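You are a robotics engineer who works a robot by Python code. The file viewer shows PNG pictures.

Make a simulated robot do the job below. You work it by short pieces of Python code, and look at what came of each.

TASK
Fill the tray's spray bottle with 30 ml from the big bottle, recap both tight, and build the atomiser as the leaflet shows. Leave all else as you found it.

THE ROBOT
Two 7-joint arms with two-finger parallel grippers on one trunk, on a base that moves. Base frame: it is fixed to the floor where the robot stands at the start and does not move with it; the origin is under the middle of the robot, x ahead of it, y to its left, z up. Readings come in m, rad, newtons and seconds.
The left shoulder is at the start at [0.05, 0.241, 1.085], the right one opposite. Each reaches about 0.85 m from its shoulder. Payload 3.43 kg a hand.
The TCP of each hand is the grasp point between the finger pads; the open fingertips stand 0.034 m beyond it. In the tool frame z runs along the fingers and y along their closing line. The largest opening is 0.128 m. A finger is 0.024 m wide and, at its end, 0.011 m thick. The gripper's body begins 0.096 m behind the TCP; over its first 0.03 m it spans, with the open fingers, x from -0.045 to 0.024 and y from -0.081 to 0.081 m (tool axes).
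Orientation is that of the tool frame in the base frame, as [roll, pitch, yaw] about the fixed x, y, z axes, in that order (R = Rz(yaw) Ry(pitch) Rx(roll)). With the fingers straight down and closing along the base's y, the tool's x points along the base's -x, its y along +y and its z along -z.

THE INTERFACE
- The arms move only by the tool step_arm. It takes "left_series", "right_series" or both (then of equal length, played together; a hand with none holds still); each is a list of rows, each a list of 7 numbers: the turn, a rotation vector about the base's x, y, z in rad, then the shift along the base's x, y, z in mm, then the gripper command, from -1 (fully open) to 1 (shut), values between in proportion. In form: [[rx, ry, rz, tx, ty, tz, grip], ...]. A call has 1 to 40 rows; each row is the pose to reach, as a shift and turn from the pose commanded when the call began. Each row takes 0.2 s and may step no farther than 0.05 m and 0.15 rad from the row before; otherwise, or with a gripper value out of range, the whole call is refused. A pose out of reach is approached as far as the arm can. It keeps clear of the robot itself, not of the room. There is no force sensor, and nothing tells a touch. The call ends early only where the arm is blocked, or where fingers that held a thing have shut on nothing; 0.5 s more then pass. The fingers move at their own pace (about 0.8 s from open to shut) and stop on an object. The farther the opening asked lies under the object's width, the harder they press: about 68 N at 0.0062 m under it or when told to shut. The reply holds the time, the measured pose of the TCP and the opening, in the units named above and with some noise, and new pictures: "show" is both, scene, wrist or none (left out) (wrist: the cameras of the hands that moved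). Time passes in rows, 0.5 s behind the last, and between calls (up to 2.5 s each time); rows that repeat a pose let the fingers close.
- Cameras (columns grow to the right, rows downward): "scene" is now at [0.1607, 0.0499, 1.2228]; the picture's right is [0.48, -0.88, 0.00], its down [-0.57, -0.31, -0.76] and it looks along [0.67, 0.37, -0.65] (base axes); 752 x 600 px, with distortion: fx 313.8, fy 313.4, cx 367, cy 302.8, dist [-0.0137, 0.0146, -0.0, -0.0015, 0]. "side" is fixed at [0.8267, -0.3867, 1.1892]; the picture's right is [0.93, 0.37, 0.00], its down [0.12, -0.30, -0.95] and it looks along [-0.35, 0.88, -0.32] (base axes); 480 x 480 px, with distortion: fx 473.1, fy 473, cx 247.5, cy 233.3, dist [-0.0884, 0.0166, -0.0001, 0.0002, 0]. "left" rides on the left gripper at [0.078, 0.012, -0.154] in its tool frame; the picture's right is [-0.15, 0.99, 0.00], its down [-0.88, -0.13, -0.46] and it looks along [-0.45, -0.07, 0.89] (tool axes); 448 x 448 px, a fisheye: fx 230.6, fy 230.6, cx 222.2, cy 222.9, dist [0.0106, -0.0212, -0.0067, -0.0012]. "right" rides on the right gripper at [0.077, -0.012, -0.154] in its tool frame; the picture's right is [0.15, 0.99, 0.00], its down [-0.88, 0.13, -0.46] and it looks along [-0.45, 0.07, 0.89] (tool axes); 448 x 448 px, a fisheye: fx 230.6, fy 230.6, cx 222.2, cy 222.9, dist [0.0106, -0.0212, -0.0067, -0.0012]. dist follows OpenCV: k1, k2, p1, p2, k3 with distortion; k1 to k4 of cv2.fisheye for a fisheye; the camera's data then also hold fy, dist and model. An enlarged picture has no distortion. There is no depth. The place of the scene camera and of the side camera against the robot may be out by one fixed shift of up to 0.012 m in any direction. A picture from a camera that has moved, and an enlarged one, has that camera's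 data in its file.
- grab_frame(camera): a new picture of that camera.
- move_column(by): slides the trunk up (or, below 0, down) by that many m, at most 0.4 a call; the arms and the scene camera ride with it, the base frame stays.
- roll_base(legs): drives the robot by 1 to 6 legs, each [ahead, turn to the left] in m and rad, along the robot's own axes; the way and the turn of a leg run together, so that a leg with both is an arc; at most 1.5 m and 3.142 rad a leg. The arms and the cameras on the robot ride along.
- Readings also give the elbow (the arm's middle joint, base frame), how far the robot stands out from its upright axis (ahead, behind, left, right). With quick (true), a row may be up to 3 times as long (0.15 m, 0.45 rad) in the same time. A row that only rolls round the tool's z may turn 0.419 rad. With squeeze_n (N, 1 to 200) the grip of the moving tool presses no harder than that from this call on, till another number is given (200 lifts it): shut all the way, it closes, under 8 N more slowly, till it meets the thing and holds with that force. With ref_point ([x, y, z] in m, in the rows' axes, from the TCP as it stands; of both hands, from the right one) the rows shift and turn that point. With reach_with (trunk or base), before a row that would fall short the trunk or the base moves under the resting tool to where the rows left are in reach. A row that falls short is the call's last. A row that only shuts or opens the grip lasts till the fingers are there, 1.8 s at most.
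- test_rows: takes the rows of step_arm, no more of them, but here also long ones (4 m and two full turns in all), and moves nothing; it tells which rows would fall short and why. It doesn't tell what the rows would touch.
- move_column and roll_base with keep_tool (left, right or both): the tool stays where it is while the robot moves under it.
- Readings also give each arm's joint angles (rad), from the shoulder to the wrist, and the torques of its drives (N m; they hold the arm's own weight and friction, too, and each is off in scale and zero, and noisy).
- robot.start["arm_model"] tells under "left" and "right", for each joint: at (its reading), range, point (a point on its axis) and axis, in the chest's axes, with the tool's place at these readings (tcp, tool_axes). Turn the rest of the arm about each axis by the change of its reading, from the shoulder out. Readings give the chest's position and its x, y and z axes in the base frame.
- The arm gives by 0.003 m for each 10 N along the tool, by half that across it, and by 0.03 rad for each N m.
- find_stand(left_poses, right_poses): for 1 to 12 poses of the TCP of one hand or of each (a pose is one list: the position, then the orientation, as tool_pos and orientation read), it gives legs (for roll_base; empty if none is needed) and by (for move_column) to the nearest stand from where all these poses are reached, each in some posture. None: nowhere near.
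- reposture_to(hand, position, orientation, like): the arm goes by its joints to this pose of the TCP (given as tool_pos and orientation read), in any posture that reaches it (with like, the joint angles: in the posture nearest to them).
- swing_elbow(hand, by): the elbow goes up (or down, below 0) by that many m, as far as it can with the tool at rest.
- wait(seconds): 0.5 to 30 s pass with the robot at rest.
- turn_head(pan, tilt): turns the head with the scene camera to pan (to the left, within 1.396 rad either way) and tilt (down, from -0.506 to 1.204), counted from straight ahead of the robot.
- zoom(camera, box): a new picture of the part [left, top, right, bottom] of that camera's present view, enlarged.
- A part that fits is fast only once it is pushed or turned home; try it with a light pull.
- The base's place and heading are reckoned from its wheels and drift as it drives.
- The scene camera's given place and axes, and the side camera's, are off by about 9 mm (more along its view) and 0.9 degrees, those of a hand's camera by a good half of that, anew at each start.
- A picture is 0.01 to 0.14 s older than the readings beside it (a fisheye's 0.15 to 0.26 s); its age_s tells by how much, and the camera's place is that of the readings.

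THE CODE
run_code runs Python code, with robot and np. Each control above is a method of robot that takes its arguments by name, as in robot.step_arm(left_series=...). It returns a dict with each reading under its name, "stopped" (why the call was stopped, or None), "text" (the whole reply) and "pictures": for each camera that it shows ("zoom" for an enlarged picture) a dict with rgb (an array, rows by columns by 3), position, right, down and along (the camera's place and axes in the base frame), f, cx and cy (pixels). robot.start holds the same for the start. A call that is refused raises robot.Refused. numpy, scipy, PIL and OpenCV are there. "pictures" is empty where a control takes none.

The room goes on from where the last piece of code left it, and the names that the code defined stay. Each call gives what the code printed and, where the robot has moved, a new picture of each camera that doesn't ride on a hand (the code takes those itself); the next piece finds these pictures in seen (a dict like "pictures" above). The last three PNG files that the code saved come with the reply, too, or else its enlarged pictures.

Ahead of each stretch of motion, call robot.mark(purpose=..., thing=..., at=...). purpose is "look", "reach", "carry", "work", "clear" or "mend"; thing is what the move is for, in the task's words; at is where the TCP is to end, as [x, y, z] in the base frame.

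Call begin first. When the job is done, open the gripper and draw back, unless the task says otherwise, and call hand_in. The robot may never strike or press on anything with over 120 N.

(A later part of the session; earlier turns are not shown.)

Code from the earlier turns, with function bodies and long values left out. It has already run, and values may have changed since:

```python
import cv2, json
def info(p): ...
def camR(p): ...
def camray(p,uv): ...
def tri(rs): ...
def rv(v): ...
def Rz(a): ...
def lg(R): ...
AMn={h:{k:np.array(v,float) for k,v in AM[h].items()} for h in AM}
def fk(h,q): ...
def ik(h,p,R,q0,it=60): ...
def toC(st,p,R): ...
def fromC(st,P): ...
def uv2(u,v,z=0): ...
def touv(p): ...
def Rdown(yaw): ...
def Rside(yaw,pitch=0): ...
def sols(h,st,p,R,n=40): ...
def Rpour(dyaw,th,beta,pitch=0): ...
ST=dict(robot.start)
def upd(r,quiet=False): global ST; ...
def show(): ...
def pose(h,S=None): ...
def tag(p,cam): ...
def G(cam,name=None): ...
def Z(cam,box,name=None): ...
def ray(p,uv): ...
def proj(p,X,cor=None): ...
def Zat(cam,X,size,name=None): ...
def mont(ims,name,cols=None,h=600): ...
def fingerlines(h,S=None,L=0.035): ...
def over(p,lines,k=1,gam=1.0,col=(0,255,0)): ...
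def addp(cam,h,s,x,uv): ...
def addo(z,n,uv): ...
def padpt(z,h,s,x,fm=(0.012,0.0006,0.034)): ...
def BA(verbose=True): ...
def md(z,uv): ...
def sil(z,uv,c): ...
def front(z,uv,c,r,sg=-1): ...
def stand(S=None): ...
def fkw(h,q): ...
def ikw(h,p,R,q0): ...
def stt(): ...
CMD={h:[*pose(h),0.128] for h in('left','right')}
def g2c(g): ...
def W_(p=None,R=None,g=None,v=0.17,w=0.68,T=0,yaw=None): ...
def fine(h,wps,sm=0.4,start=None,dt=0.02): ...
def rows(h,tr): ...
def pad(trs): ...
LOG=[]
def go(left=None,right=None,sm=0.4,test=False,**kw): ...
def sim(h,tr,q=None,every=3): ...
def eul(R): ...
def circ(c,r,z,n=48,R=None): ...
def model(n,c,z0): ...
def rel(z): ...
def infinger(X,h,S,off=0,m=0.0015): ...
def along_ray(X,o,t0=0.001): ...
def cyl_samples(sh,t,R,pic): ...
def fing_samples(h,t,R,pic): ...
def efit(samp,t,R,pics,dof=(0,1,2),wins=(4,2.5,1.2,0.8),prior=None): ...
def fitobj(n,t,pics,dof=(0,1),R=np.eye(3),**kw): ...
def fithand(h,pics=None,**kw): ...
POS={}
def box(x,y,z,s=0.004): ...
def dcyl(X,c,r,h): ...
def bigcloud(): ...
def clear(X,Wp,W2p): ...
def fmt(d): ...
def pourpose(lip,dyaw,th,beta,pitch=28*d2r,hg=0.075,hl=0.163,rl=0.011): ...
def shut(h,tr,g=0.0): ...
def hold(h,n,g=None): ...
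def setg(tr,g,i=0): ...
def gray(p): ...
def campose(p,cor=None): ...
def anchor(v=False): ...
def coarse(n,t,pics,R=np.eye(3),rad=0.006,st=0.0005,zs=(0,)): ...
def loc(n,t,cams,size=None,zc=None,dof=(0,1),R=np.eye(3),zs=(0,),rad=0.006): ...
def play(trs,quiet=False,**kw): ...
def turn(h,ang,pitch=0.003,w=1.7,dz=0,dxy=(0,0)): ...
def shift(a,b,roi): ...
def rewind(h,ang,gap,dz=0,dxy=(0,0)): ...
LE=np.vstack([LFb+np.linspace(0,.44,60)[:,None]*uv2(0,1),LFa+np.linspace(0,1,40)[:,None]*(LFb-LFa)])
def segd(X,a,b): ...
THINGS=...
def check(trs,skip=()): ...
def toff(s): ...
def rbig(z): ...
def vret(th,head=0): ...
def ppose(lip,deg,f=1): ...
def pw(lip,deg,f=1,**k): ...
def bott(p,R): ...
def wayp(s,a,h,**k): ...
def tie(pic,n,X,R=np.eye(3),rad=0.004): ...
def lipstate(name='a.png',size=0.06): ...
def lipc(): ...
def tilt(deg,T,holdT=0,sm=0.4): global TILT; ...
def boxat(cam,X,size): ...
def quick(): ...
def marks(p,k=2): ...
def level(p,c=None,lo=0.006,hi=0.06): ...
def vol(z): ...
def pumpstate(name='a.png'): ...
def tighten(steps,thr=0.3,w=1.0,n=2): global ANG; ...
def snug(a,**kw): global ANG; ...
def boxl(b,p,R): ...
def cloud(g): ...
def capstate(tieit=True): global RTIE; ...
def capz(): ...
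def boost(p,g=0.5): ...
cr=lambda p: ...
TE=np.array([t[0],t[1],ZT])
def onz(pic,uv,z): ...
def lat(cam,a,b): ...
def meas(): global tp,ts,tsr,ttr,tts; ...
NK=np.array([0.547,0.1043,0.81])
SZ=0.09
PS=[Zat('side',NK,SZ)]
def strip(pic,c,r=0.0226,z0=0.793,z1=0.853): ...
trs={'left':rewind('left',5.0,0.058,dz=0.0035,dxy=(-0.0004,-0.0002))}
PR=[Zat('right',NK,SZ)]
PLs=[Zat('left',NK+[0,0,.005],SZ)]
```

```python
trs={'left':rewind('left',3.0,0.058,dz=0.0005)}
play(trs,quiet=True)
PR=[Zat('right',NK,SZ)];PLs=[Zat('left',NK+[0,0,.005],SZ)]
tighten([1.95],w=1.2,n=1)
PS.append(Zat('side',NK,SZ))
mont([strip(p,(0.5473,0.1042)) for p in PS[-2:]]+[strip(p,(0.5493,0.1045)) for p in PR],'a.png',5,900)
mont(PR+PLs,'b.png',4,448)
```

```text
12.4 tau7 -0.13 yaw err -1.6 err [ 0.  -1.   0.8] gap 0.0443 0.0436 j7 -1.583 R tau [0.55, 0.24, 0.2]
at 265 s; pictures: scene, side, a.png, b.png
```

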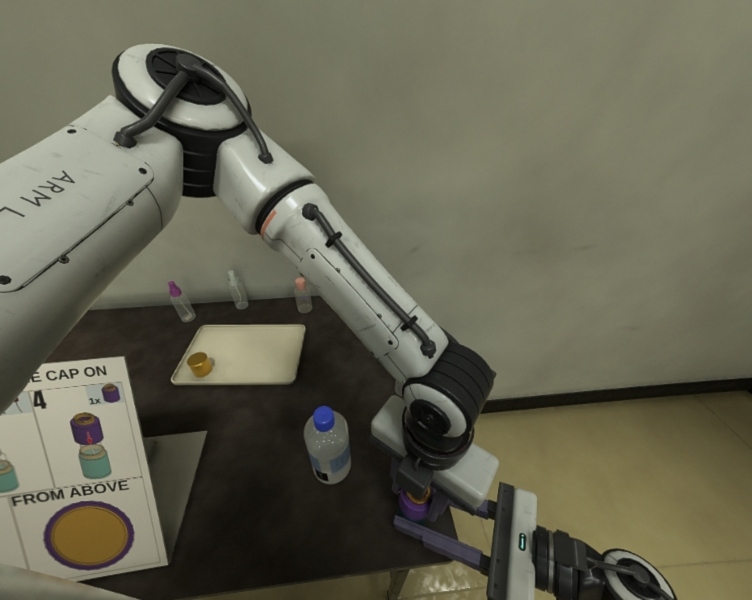

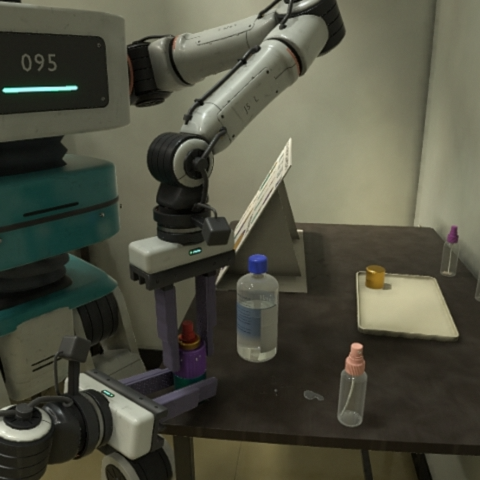

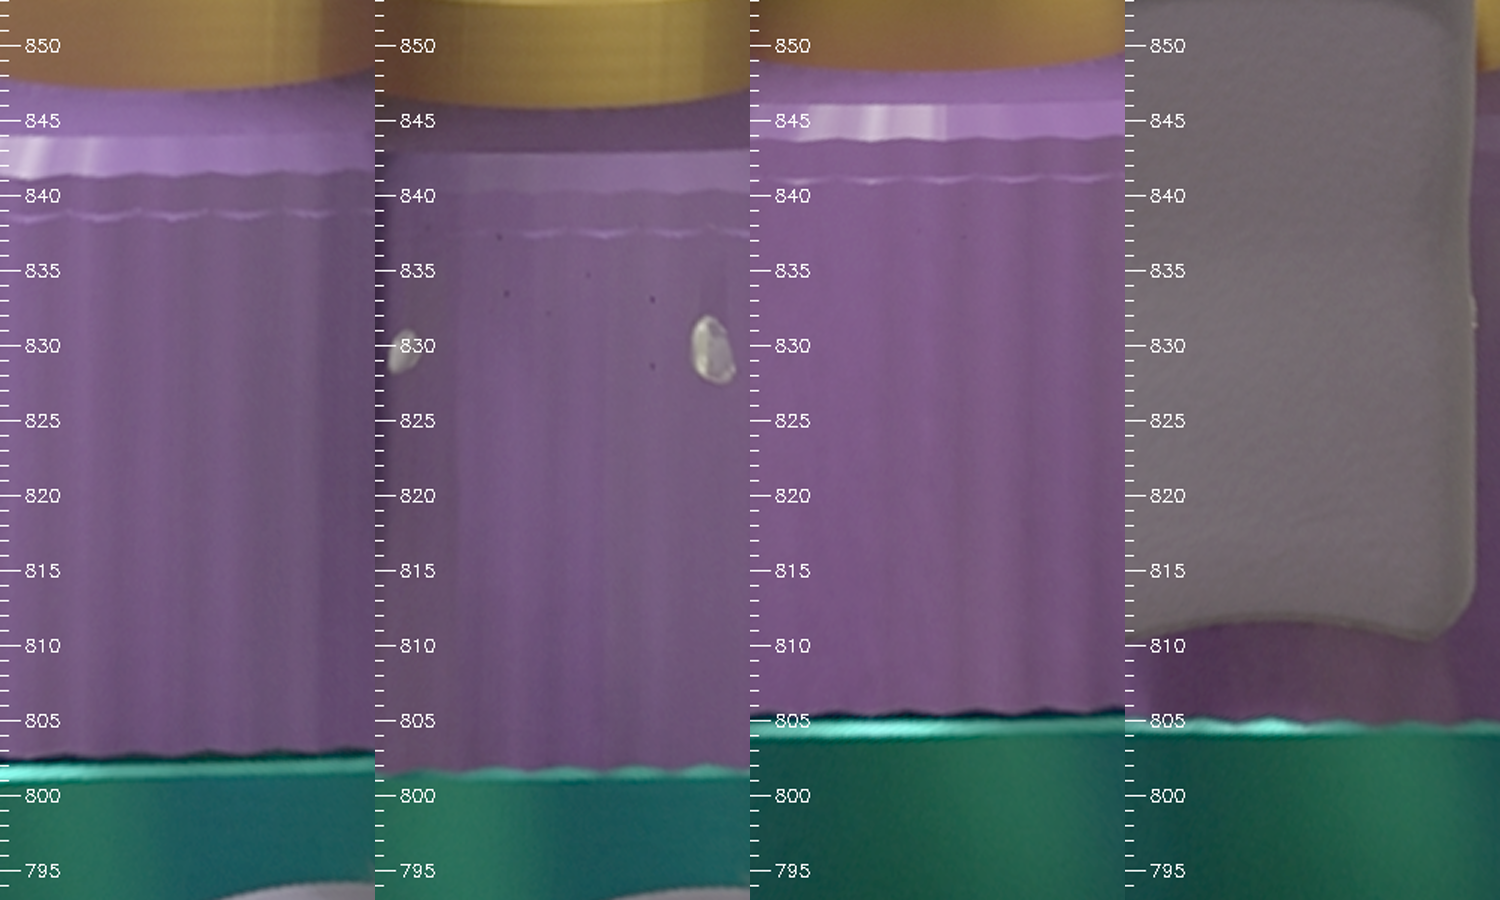

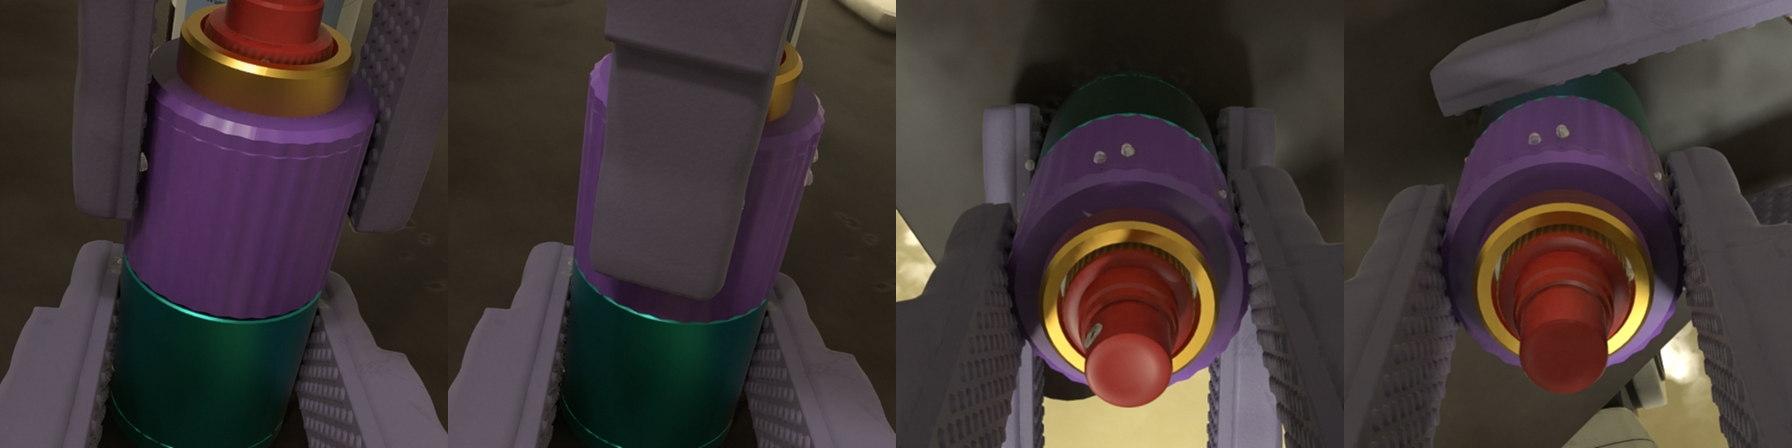

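```python
PR=[Zat('right',NK,SZ)];PLs=[Zat('left',NK+[0,0,.005],SZ)];PS=[Zat('side',NK,SZ)]
top0=Zat('scene',np.array([0.547,0.104,0.85]),0.08)
tq=snug(0.28)
top1=Zat('scene',np.array([0.547,0.104,0.85]),0.08)
mont([PR[0],PLs[0],PS[0],top0,PR[1],PLs[1],PS[1],top1],'a.png',4,448)
```

```text
12.68 tau7 -0.87 yaw err 34.4 err [ 1.1 -0.5  0.8] gap 0.0443 0.044 j7 -1.833 R tau [0.26, 1.11, -0.14]
at 267 s; pictures: scene, side, a.png
```

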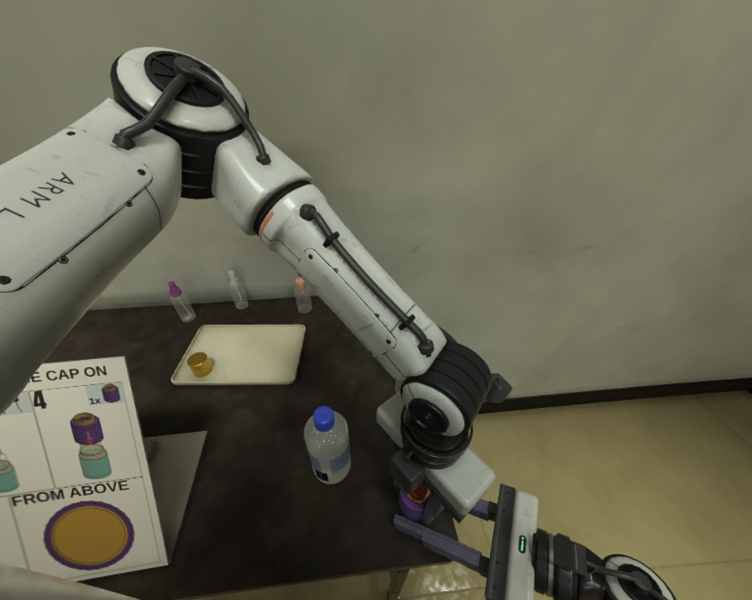

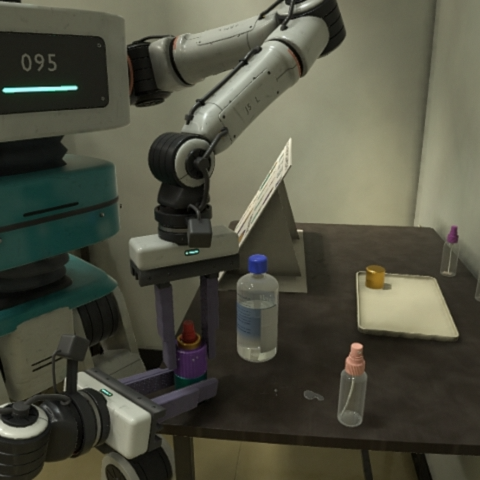

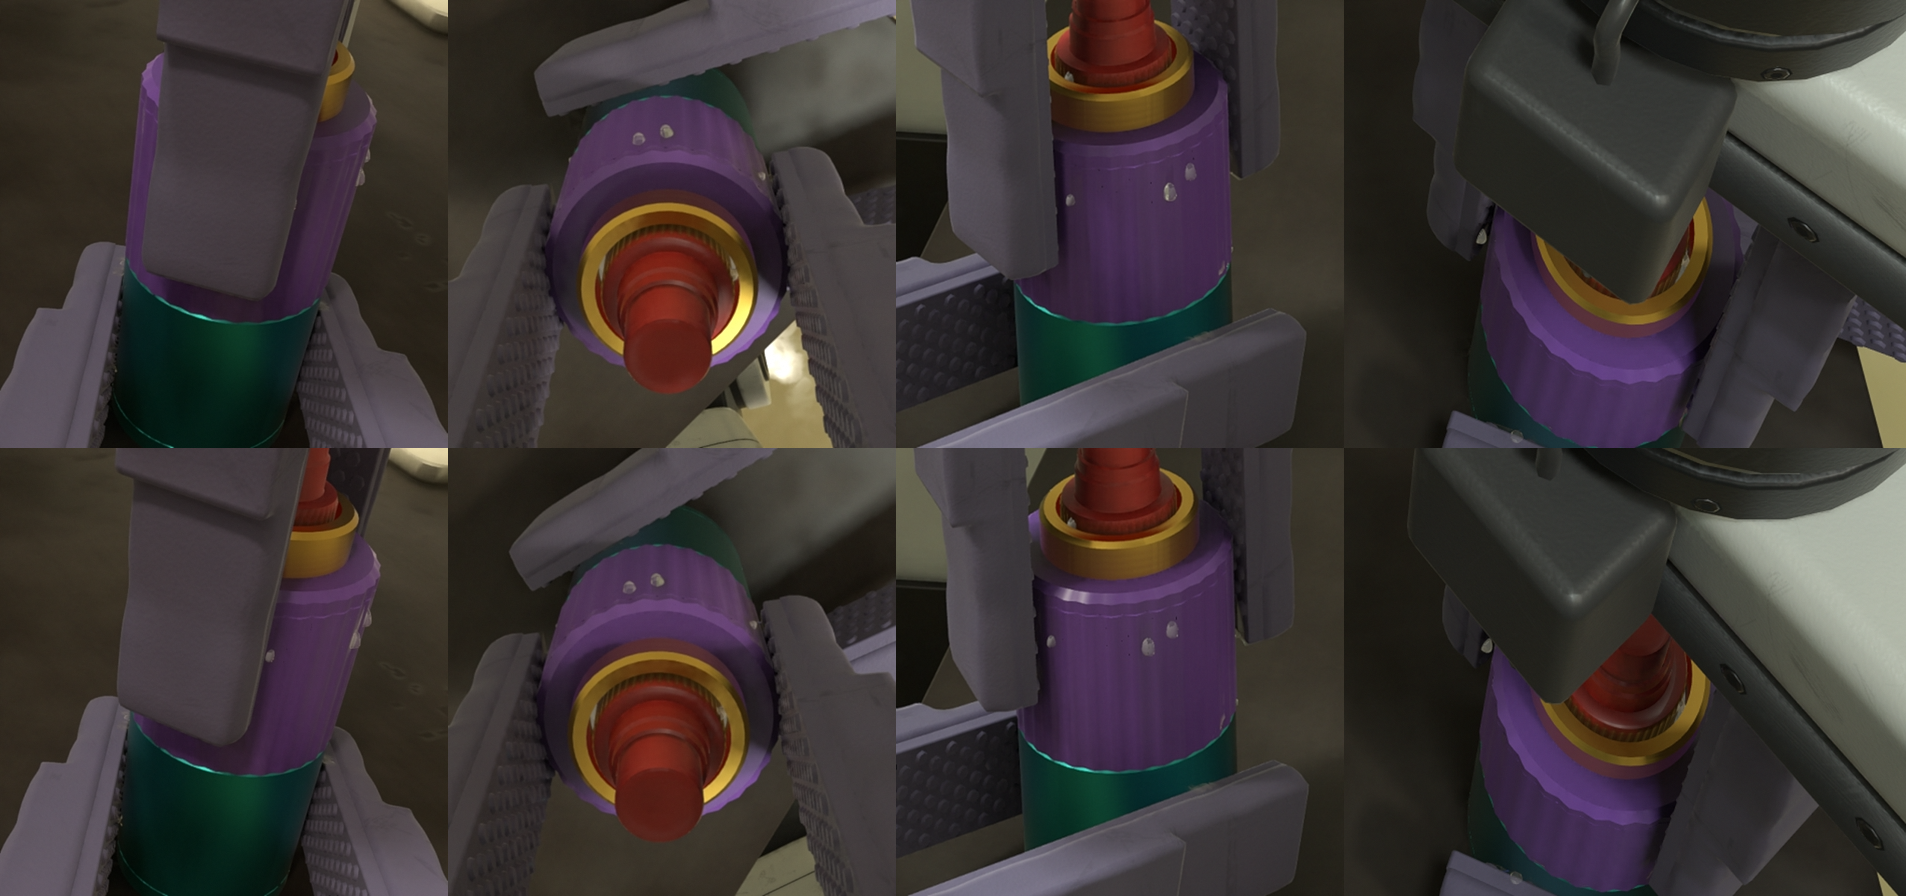

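```python
def crop(p,x0,y0,x1,y1,g=0.55):
    a=boost(p,g);H,W=a.shape[:2];return a[int(y0*H):int(y1*H),int(x0*W):int(x1*W)]
mont([crop(PS[0],.28,0,.72,.3),crop(PLs[0],.25,.4,.75,.75),crop(PS[1],.28,0,.72,.3),crop(PLs[1],.25,.4,.75,.75)],'a.png',2,500)
mont([crop(PR[0],.15,.5,.85,1,.4),crop(PR[1],.15,.5,.85,1,.4)],'b.png',2,600)
print([(l['time'],l['right_orientation'],l['right_tool_pos']) for l in LOG[-2:]])
print(lg(pose('right',LOG[-1])[1]@pose('right',LOG[-2])[1].T))
```

```text
[(264.9, [3.138, -1.308, 1.334], [0.5459, 0.0904, 0.7864]), (266.4, [3.134, -1.308, 1.307], [0.5464, 0.0899, 0.7847])]
[-0.0003 -0.001  -0.0309]
at 267 s; pictures: a.png, b.png
```

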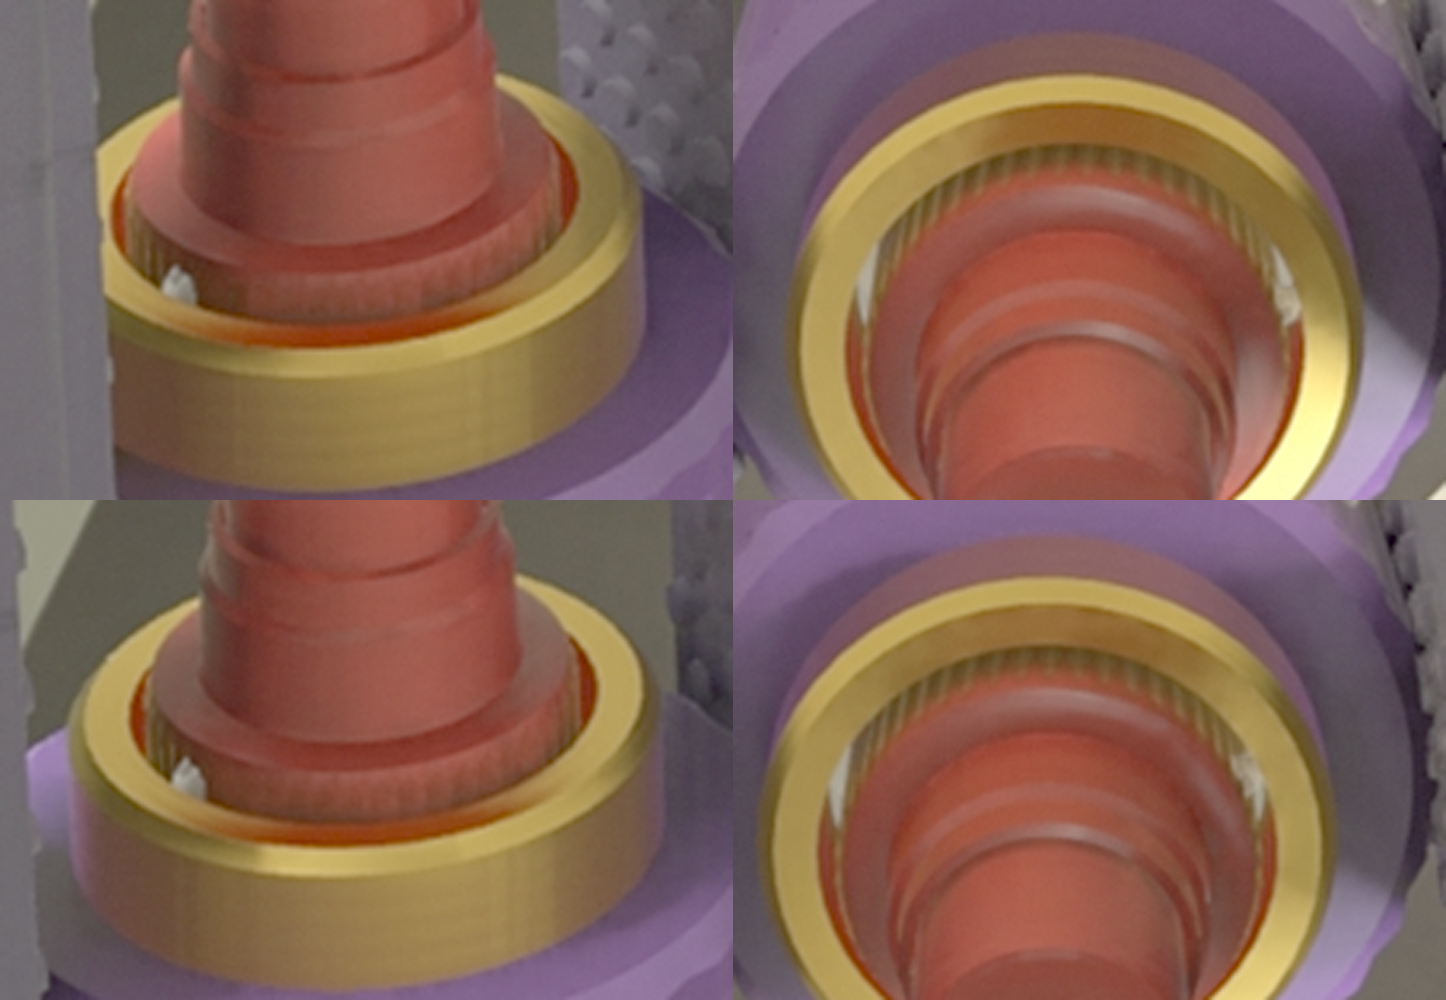

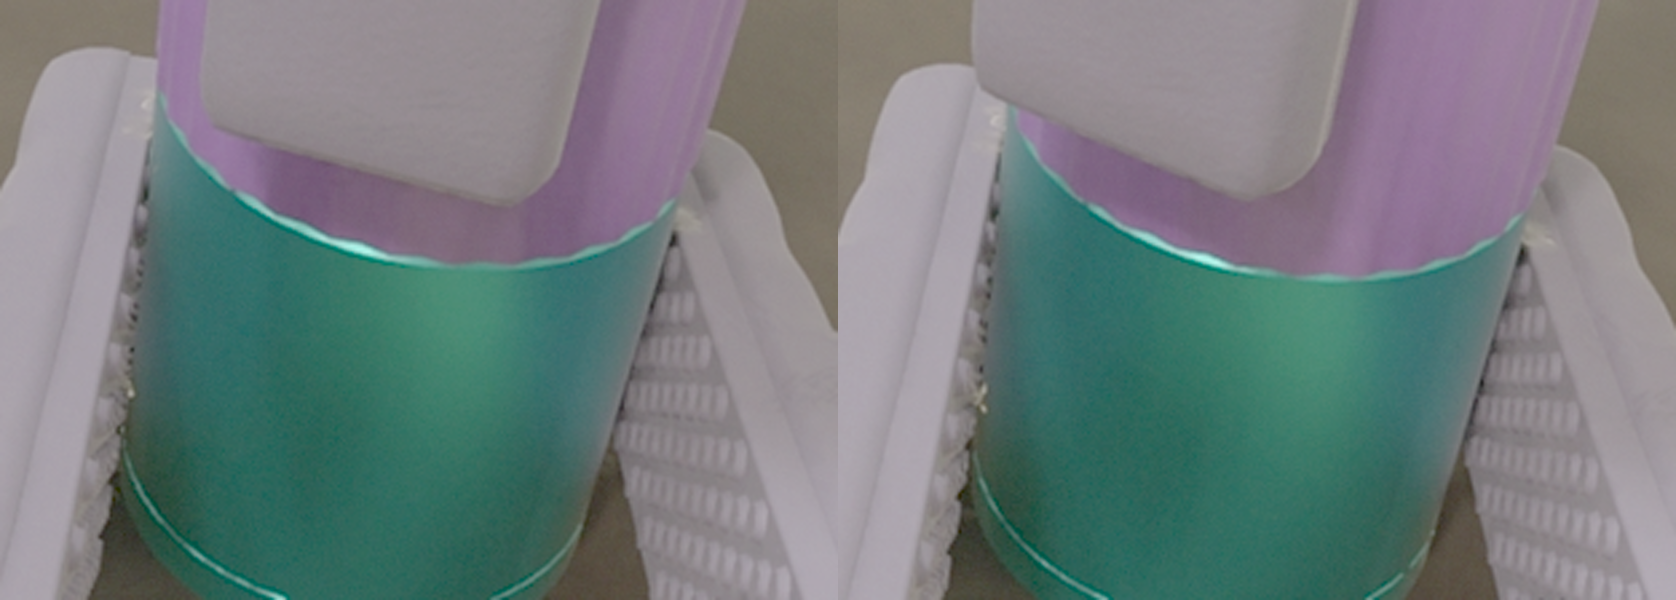

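```python
anchor()
tg,im=loc('gold',POS['gold'],['scene','side'])
Rl=CMD['left'][1];yl=np.arctan2(-Rl[1,0],-Rl[0,0])-2*np.pi;print(yl)
THINGS['sleeve']=[TE[:2].copy(),0.023,0.085]
PG=tg+[0.002,0,0.046];YG=-1.5;dy=YG-yl
pl=CMD['left'][0].copy()
l0=hold('left',2,0.06)
wl=[W_(pl+[0,0,0.075],v=0.13),W_([0.64,0.16,0.965],yaw=0.25*dy),W_([0.72,0.32,0.96],yaw=0.32*dy),W_(PG+[0,-0.02,0.09],yaw=0.38*dy),W_(PG+[0,0,0.04],yaw=0.05*dy,v=0.11)]
trs={'left':l0+fine('left',wl,start=l0[-1])};check(trs)
go(left=wl,test=True);check(go(left=wl+[W_(PG)],test=True))
mont(im,'a.png',2,500)
```

```text
gold ['scene', 'side'] [0.7322 0.5711 0.7606] (0.09, [83, 91]) 
-3.8800000000000017
left 27 q [ 2.21  1.52 -2.57  1.54  1.62 -1.21 -1.18] {'lim': 0.0, 'j6': 0.972, 'arm-leaf': 0.075, 'hand-leaf': 0.086, 'table': 0.056, 'teal': 0.008, 'spray': 0.012, 'pink': 0.121, 'big': 0.037, 'bigneck': 0.038, 'gold': 0.015, 'collar': 0.016, 'top': 0.019, 'pinkc': 0.109, 'pinkt': 0.099, 'b1': 0.132, 'b2': 0.144, 'sleeve': 0.005}
hand-hand 0.012
{'left': 25} every row is in reach
{'left': 26} every row is in reach
left 26 q [ 2.03  1.44 -2.57  1.49  1.69 -1.04 -1.2 ] {'lim': 0.0, 'j6': 0.981, 'arm-leaf': 0.065, 'hand-leaf': 0.086, 'table': 0.016, 'teal': 0.013, 'spray': 0.004, 'pink': 0.125, 'big': 0.042, 'bigneck': 0.041, 'gold': 0.001, 'collar': 0.008, 'top': 0.012, 'pinkc': 0.114, 'pinkt': 0.104, 'b1': 0.119, 'b2': 0.132, 'sleeve': -0.003}
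hand-hand 0.021
at 267 s; pictures: scene, side, a.png
```

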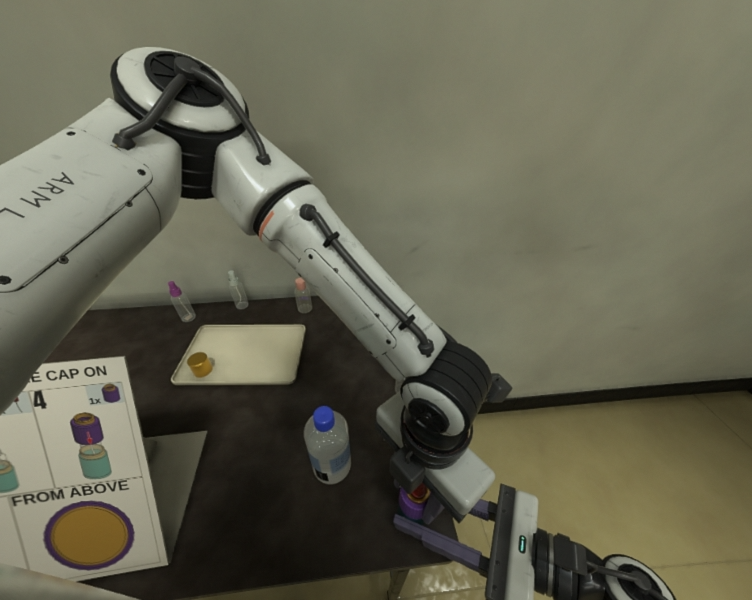

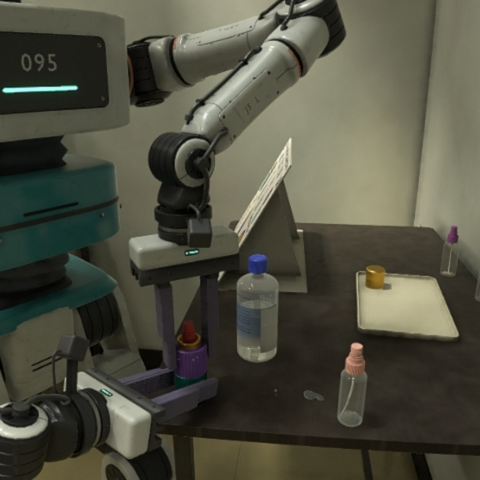

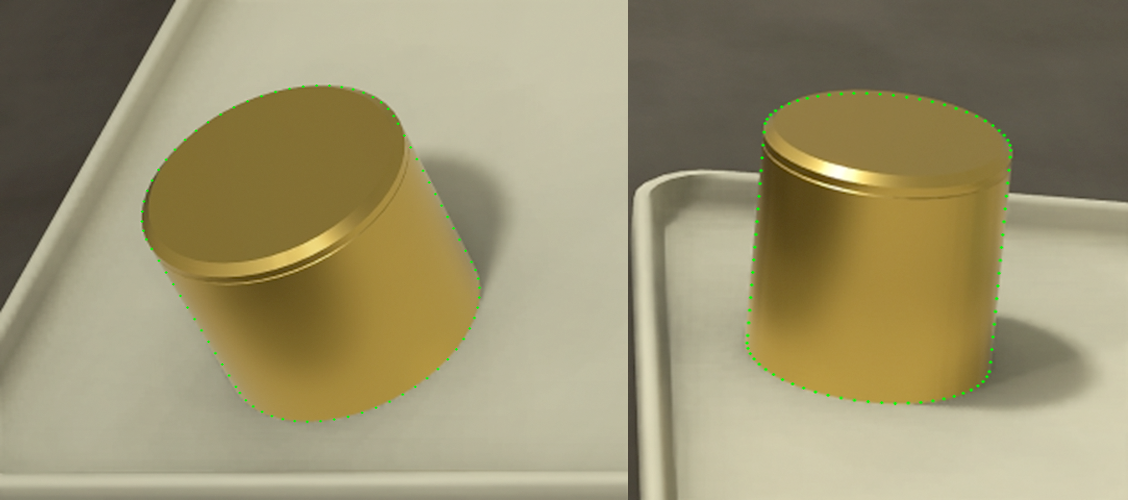

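```python
print(AMn['left']['range'])
for l in LOG:
    p=np.array(l['left_tool_pos'])
    if p[1]>0.38 and p[2]<0.95:
        q=np.array(l['left_joint angles']);P=fkw('left',q)[2]
        print(l['time'],p,np.round(l['left_elbow'],3),q.round(2),round(min(segd(LE,P[3],P[5]),segd(LE,P[1],P[3]))-.05,3))
print(LE.min(0),LE.max(0))
q=np.array(ST['left_joint angles'])
for p,R,g in trs['left'][::2]+[[PG,trs['left'][-1][1],0]]:
    q,ok=ikw('left',p,R,q);P=fkw('left',q)[2];print(p.round(3),q.round(2),P[3].round(3),P[1].round(3),P[5].round(3))
```

```text
[[-1.1519  2.9671]
 [-0.4014  2.5656]
 [-2.5656  2.5656]
 [ 0.0349  2.5133]
 [-2.8623  2.8623]
 [-2.0071  2.0071]
 [-3.002   3.002 ]]
16.1 [0.8118 0.5794 0.8648] [0.523 0.603 1.182] [ 1.6   1.3  -1.91  1.15  1.71 -1.29  0.34] 0.095
19.5 [0.8141 0.5799 0.8099] [0.539 0.588 1.164] [ 1.48  1.22 -1.96  1.06  1.79 -1.15  0.3 ] 0.078
56.1 [0.7768 0.4138 0.7986] [0.551 0.57  1.163] [ 1.46  1.15 -1.9   1.52  1.55 -1.14 -0.91] 0.067
56.9 [0.7763 0.4132 0.7968] [0.558 0.573 1.161] [ 1.46  1.15 -1.9   1.52  1.55 -1.13 -0.9 ] 0.066
60.3 [0.7758 0.5007 0.9055] [0.501 0.62  1.187] [ 1.67  1.38 -1.82  1.54  1.59 -1.42 -1.74] 0.103
63.3 [0.775  0.5019 0.8742] [0.507 0.615 1.183] [ 1.6   1.37 -1.84  1.52  1.59 -1.33 -1.74] 0.091
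195.9 [0.7747 0.412  0.8233] [0.559 0.571 1.193] [ 1.68  1.14 -2.13  1.56  1.63 -1.12 -0.67] 0.088
199.5 [0.7775 0.4125 0.7994] [0.564 0.566 1.182] [ 1.62  1.12 -2.13  1.52  1.62 -1.06 -0.68] 0.077
231.0 [0.8491 0.4562 0.8535] [0.583 0.541 1.193] [ 1.68  1.02 -2.1   1.15  1.82 -1.2  -0.52] 0.115
232.4 [0.8522 0.4597 0.8079] [0.59  0.532 1.172] [ 1.56  0.98 -2.08  1.08  1.83 -1.11 -0.56] 0.095
233.9 [0.8523 0.4599 0.8077] [0.59  0.532 1.172] [ 1.56  0.98 -2.08  1.08  1.83 -1.11 -0.56] 0.095
[0.4234 0.4306 0.7592] [0.5714 0.8946 1.0257]
[0.549 0.105 0.85 ] [ 1.85  0.3  -2.2   2.08  1.55 -0.97 -1.87] [0.637 0.337 1.255] [0.335 0.355 1.184] [0.549 0.105 1.086]
[0.549 0.105 0.857] [ 1.86  0.3  -2.19  2.09  1.57 -0.98 -1.87] [0.636 0.339 1.26 ] [0.335 0.355 1.184] [0.549 0.105 1.093]
[0.549 0.105 0.901] [ 1.96  0.34 -2.12  2.12  1.69 -1.04 -1.92] [0.629 0.354 1.286] [0.335 0.355 1.184] [0.549 0.105 1.137]
[0.571 0.118 0.934] [ 2.03  0.43 -2.09  2.11  1.79 -1.1  -1.91] [0.621 0.383 1.303] [0.335 0.355 1.184] [0.571 0.118 1.17 ]
[0.611 0.143 0.952] [ 2.08  0.54 -2.13  2.06  1.85 -1.14 -1.83] [0.613 0.418 1.308] [0.335 0.355 1.184] [0.611 0.143 1.188]
[0.648 0.177 0.964] [ 2.12  0.65 -2.18  2.01  1.88 -1.18 -1.73] [0.602 0.453 1.309] [0.335 0.355 1.184] [0.648 0.177 1.2  ]
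[0.676 0.231 0.963] [ 2.17  0.81 -2.26  2.    1.86 -1.2  -1.64] [0.585 0.499 1.301] [0.335 0.355 1.184] [0.676 0.231 1.199]
[0.703 0.286 0.961] [ 2.22  0.94 -2.34  1.95  1.84 -1.24 -1.55] [0.565 0.536 1.289] [0.335 0.355 1.184] [0.703 0.286 1.197]
[0.721 0.344 0.953] [ 2.26  1.08 -2.42  1.9   1.8  -1.27 -1.46] [0.541 0.57  1.272] [0.335 0.355 1.184] [0.721 0.345 1.189]
[0.725 0.408 0.936] [ 2.32  1.25 -2.5   1.87  1.72 -1.31 -1.37] [0.51  0.605 1.246] [0.335 0.355 1.184] [0.725 0.408 1.172]
[0.729 0.472 0.918] [ 2.37  1.41 -2.56  1.79  1.64 -1.36 -1.3 ] [0.48  0.628 1.216] [0.335 0.355 1.184] [0.729 0.472 1.154]
[0.733 0.534 0.9  ] [ 2.39  1.53 -2.57  1.67  1.58 -1.39 -1.25] [0.457 0.641 1.19 ] [0.335 0.355 1.184] [0.733 0.534 1.136]
[0.734 0.563 0.867] [ 2.29  1.54 -2.57  1.58  1.59 -1.29 -1.2 ] [0.456 0.642 1.186] [0.335 0.355 1.184] [0.734 0.563 1.103]
[0.734 0.571 0.847] [ 2.21  1.52 -2.57  1.54  1.62 -1.21 -1.18] [0.461 0.64  1.187] [0.335 0.355 1.184] [0.734 0.571 1.083]
[0.734 0.571 0.807] [ 2.03  1.44 -2.57  1.49  1.69 -1.04 -1.2 ] [0.48  0.63  1.192] [0.335 0.355 1.184] [0.734 0.571 1.043]
at 267 s; pictures: none, as the robot has not moved
```

```python
robot.mark(purpose='clear',thing='purple sleeve of the atomiser',at=[float(x) for x in CMD['left'][0]])
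play({'left':hold('left',1,0.06)},quiet=True)
trs=go(left=wl,test=True)
robot.mark(purpose='reach',thing='gold cap of the atomiser',at=[float(x) for x in PG])
play(trs)
anchor()
tgl,im=loc('gold',tg+[0.002,0,0],['left']);loc('gold',tgl,['left'],dof=(0,1,2),rad=0.002)
tsl,im2=loc('purple',[0.5473,0.1042,0.8017],['scene','side'],dof=(0,1,2),rad=0.002)
tpu,im4=loc('pump',[0.547,0.104,0.8376],['scene','side'],dof=(0,1,2),rad=0.002)
tsr0,im3=loc('purple',[0.5493,0.1045,0.805],['right'],dof=(0,1,2),rad=0.002)
mont(im+im2+im3+im4,'a.png',3,500)
```

```text
{'left': 25} every row is in reach
left [0.7342 0.5704 0.8462] [-3.141  0.001  1.645] gap 0.0601 
  q [ 1.82  1.53 -2.16  1.54  1.59 -1.23 -1.18] tau [ 5.47 -3.96  6.46 -0.41  0.04  0.11  0.08] elb [0.459 0.638 1.182]
right [0.5456 0.0886 0.7842] [ 3.134 -1.308  1.34 ] gap 0.0439 
  q [ 0.49  0.6  -1.24  1.59 -0.91  0.64 -1.74] tau [6.85 1.02 4.63 4.88 0.63 0.2  0.19] elb [ 0.263 -0.296  0.951]
t 272.5 base [0.2193, 0.1388, -0.311] chest [0.2144, 0.141, 1.1855]
left err mm [ 0.  -0.7 -0.4] mrad [-1.   0.5  3.4]
gold ['left'] [0.7341 0.5733 0.7606] (0.21, [67]) 
gold ['left'] [0.7339 0.5721 0.7578] (0.01, [67]) 
purple ['scene', 'side'] [0.5474 0.1046 0.8026] (0.22, [166, 158]) 
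pump ['scene', 'side'] [0.5472 0.1047 0.8387] (0.19, [48, 60]) 
purple ['right'] [0.5493 0.1034 0.8034] (0.14, [166])
at 273 s; pictures: scene, side, a.png
```

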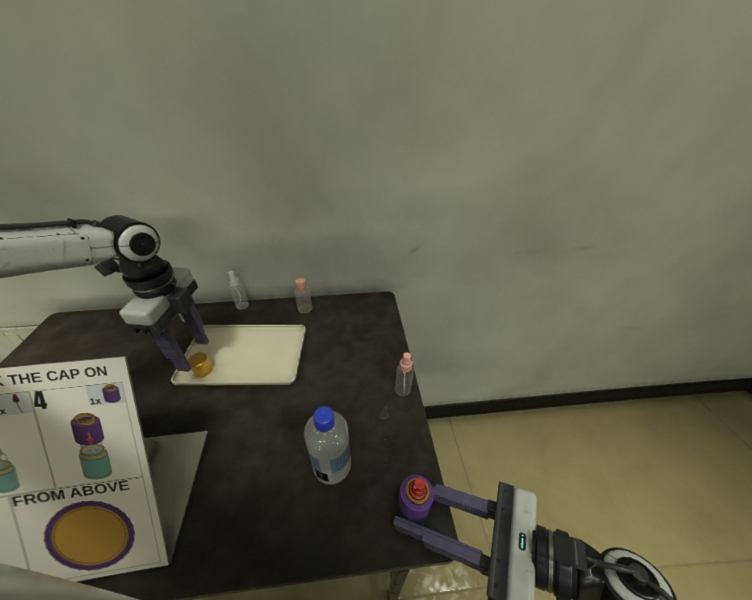

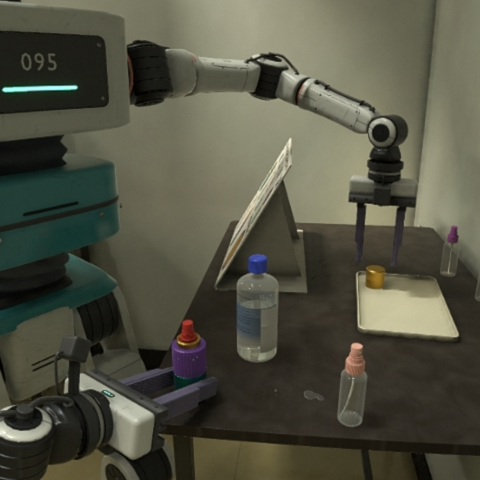

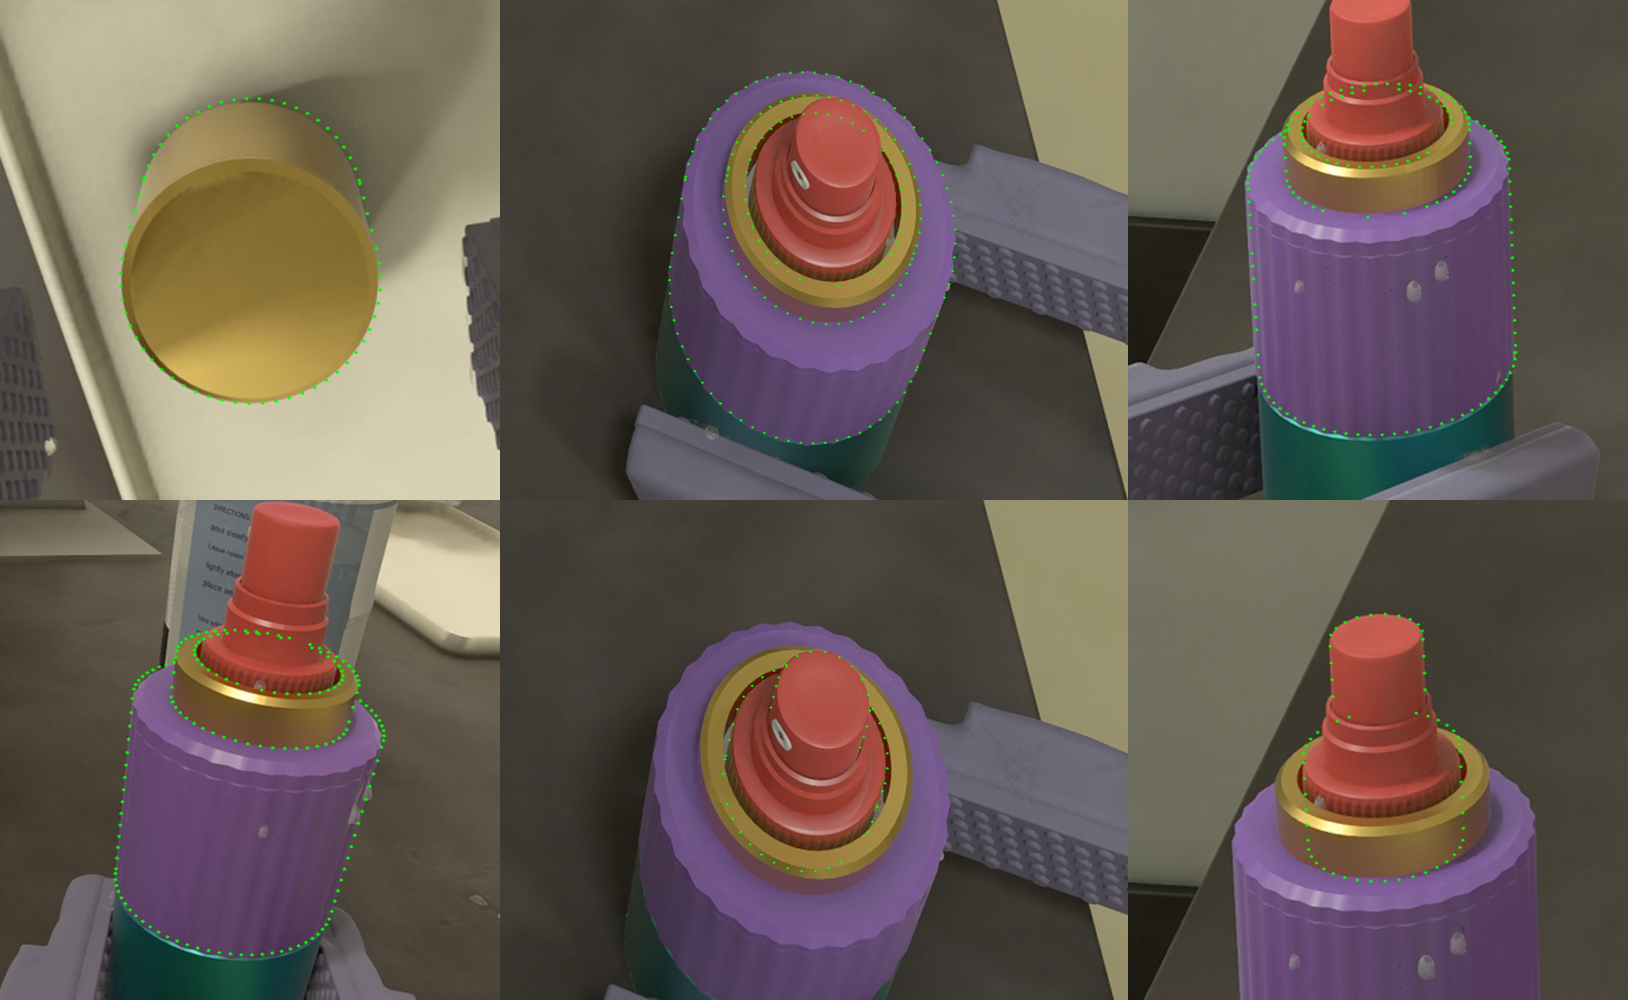

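```python
PG=np.array([0.734,0.5727,0.806])
go(left=[W_(PG,v=0.07)],sm=0.3)
tgl,im=loc('gold',tgl,['left'],dof=(0,1,2),rad=0.002);p,R=pose('left');print('tool',(((tgl-p)@R)*1000).round(1))
tgl2,_=loc('gold',[tgl[0],tgl[1],0.7606],['left'],rad=0.002);print('tool',(((tgl2-p)@R)*1000).round(1))
anchor()
mont(im+[Zat('side',tg+[0,0,.03],0.1),Zat('scene',tg+[0,0,.03],0.1)],'a.png',3,500)
```

```text
left [0.7347 0.5726 0.8045] [ 3.139 -0.001  1.642] gap 0.0601 
  q [ 1.72  1.48 -2.2   1.48  1.63 -1.09 -1.2 ] tau [ 5.67 -2.79  5.68 -0.82  0.1   0.09 -0.01] elb [0.474 0.631 1.182]
right [0.5456 0.0886 0.7842] [ 3.134 -1.308  1.34 ] gap 0.0439 
  q [ 0.49  0.6  -1.24  1.59 -0.91  0.64 -1.74] tau [6.55 0.68 4.56 4.54 0.65 0.24 0.17] elb [ 0.263 -0.296  0.951]
t 273.9 base [0.2193, 0.1388, -0.311] chest [0.2145, 0.1409, 1.1855]
left err mm [ 0.7 -0.1 -1.5] mrad [ 1.2 -2.5  0.4]
gold ['left'] [0.7354 0.5713 0.7592] (0.01, [69]) 
tool [-1.4  0.5 45.3]
gold ['left'] [0.7354 0.5717 0.7606] (0.1, [69]) 
tool [-0.9  0.5 43.9]
at 274 s; pictures: scene, side, a.png
```

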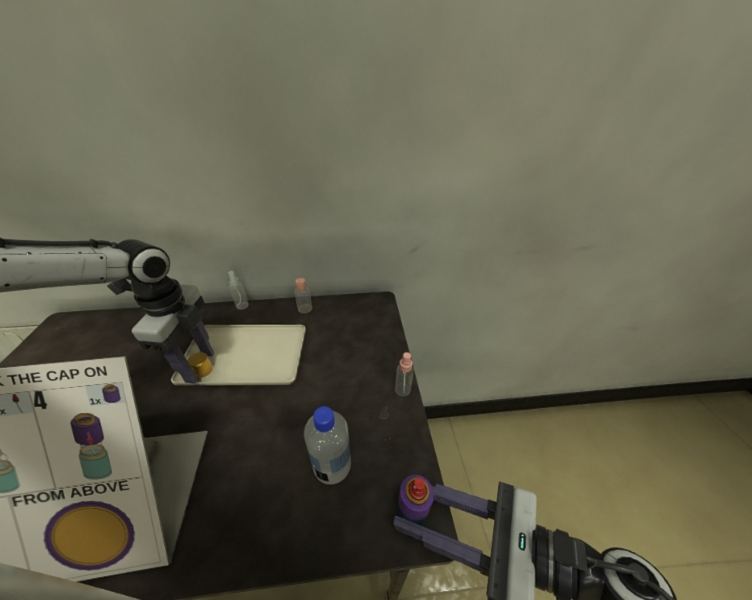

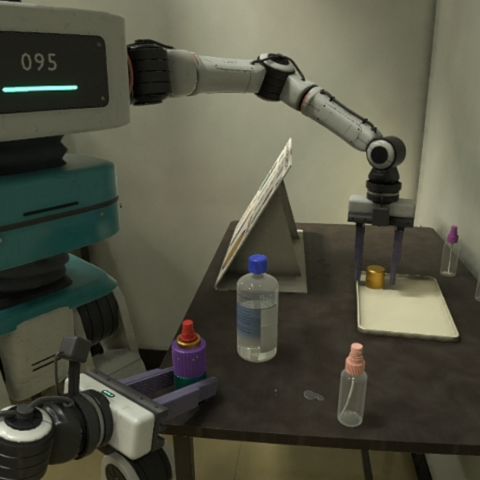

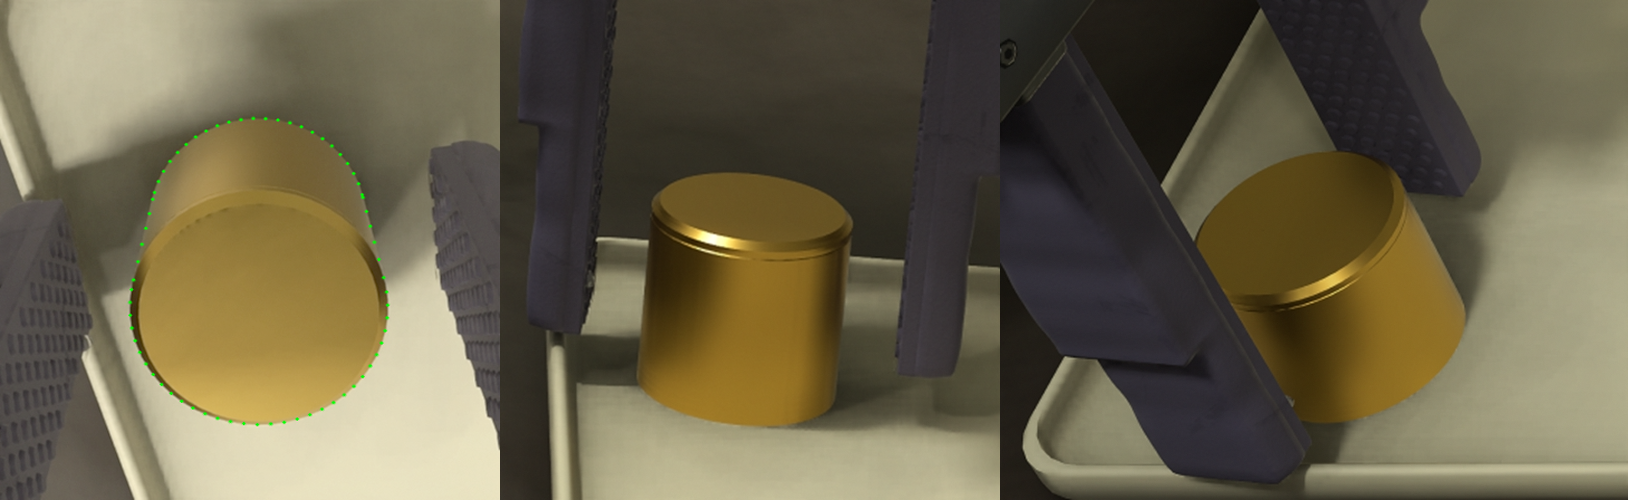

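```python
play({'left':hold('left',1,0.0)},squeeze_n=45)
tgl,im=loc('gold',tgl,['left'],dof=(0,1,2),rad=0.002);p,R=pose('left');INH=(tgl-p)@R;print('tool',(INH*1000).round(1))
assert 0.035<ST['left_finger_gap']<0.04 and abs(INH[0])<0.003
GREF=Zat('left',tgl+[0,0,0.02],0.08)
THINGS.pop('gold')
HV=np.array([0.549,0.1047,0.857])-CMD['left'][1]@INH;print(HV)
wl=[W_(PG+[0,-0.003,0.04],v=0.11),W_([0.715,0.30,0.95],v=0.2),W_([0.635,0.15,0.957],v=0.2),W_(HV+[0,0,0.048],v=0.14),W_(HV+[0,0,0.028],v=0.05),W_(HV,v=0.05)]
trs=go(left=wl,test=True);check(trs)
print([np.round((t[0]-HV)*1000,1) for t in trs['left'][-10:]])
```

```text
left [0.7347 0.5726 0.8044] [ 3.139 -0.001  1.642] gap 0.0376 
  q [ 1.72  1.48 -2.2   1.48  1.63 -1.08 -1.2 ] tau [ 5.63 -2.47  5.68 -1.28  0.14  0.14  0.04] elb [0.474 0.631 1.182]
right [0.5456 0.0886 0.7842] [ 3.134 -1.308  1.34 ] gap 0.0439 
  q [ 0.49  0.6  -1.24  1.59 -0.91  0.64 -1.74] tau [6.75 0.9  4.54 5.13 0.65 0.2  0.17] elb [ 0.263 -0.296  0.951]
t 275.4 base [0.2193, 0.1388, -0.311] chest [0.2145, 0.1409, 1.1855]
left err mm [ 0.7 -0.1 -1.6] mrad [ 1.2 -2.5  0.4]
gold ['left'] [0.7351 0.5709 0.7604] (0.02, [44]) 
tool [-1.8  0.2 44. ]
[0.5487 0.1065 0.901 ]
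{'left': 24} every row is in reach
left 24 q [ 1.79  0.42 -1.96  2.13  1.59 -1.21  0.47] {'lim': 0.371, 'j6': 1.108, 'arm-leaf': 0.06, 'hand-leaf': 0.085, 'table': 0.022, 'teal': 0.057, 'spray': 0.031, 'pink': 0.115, 'big': 0.032, 'bigneck': 0.036, 'collar': 0.013, 'top': 0.009, 'pinkc': 0.104, 'pinkt': 0.095, 'b1': 0.119, 'b2': 0.133, 'sleeve': 0.026}
hand-hand 0.069
[array([73.9, 38.9, 54.6]), array([49.7, 25.1, 52.6]), array([25.2, 12.7, 50.3]), array([ 6.5,  3.3, 46.3]), array([ 0. ,  0. , 38.8]), array([ 0. ,  0. , 29.2]), array([ 0. ,  0. , 19.7]), array([ 0. ,  0. , 10.1]), array([0. , 0. , 2.6]), array([0., 0., 0.])]
at 275 s; pictures: scene, side, 1116_zoom.png, 1118_zoom.png
```

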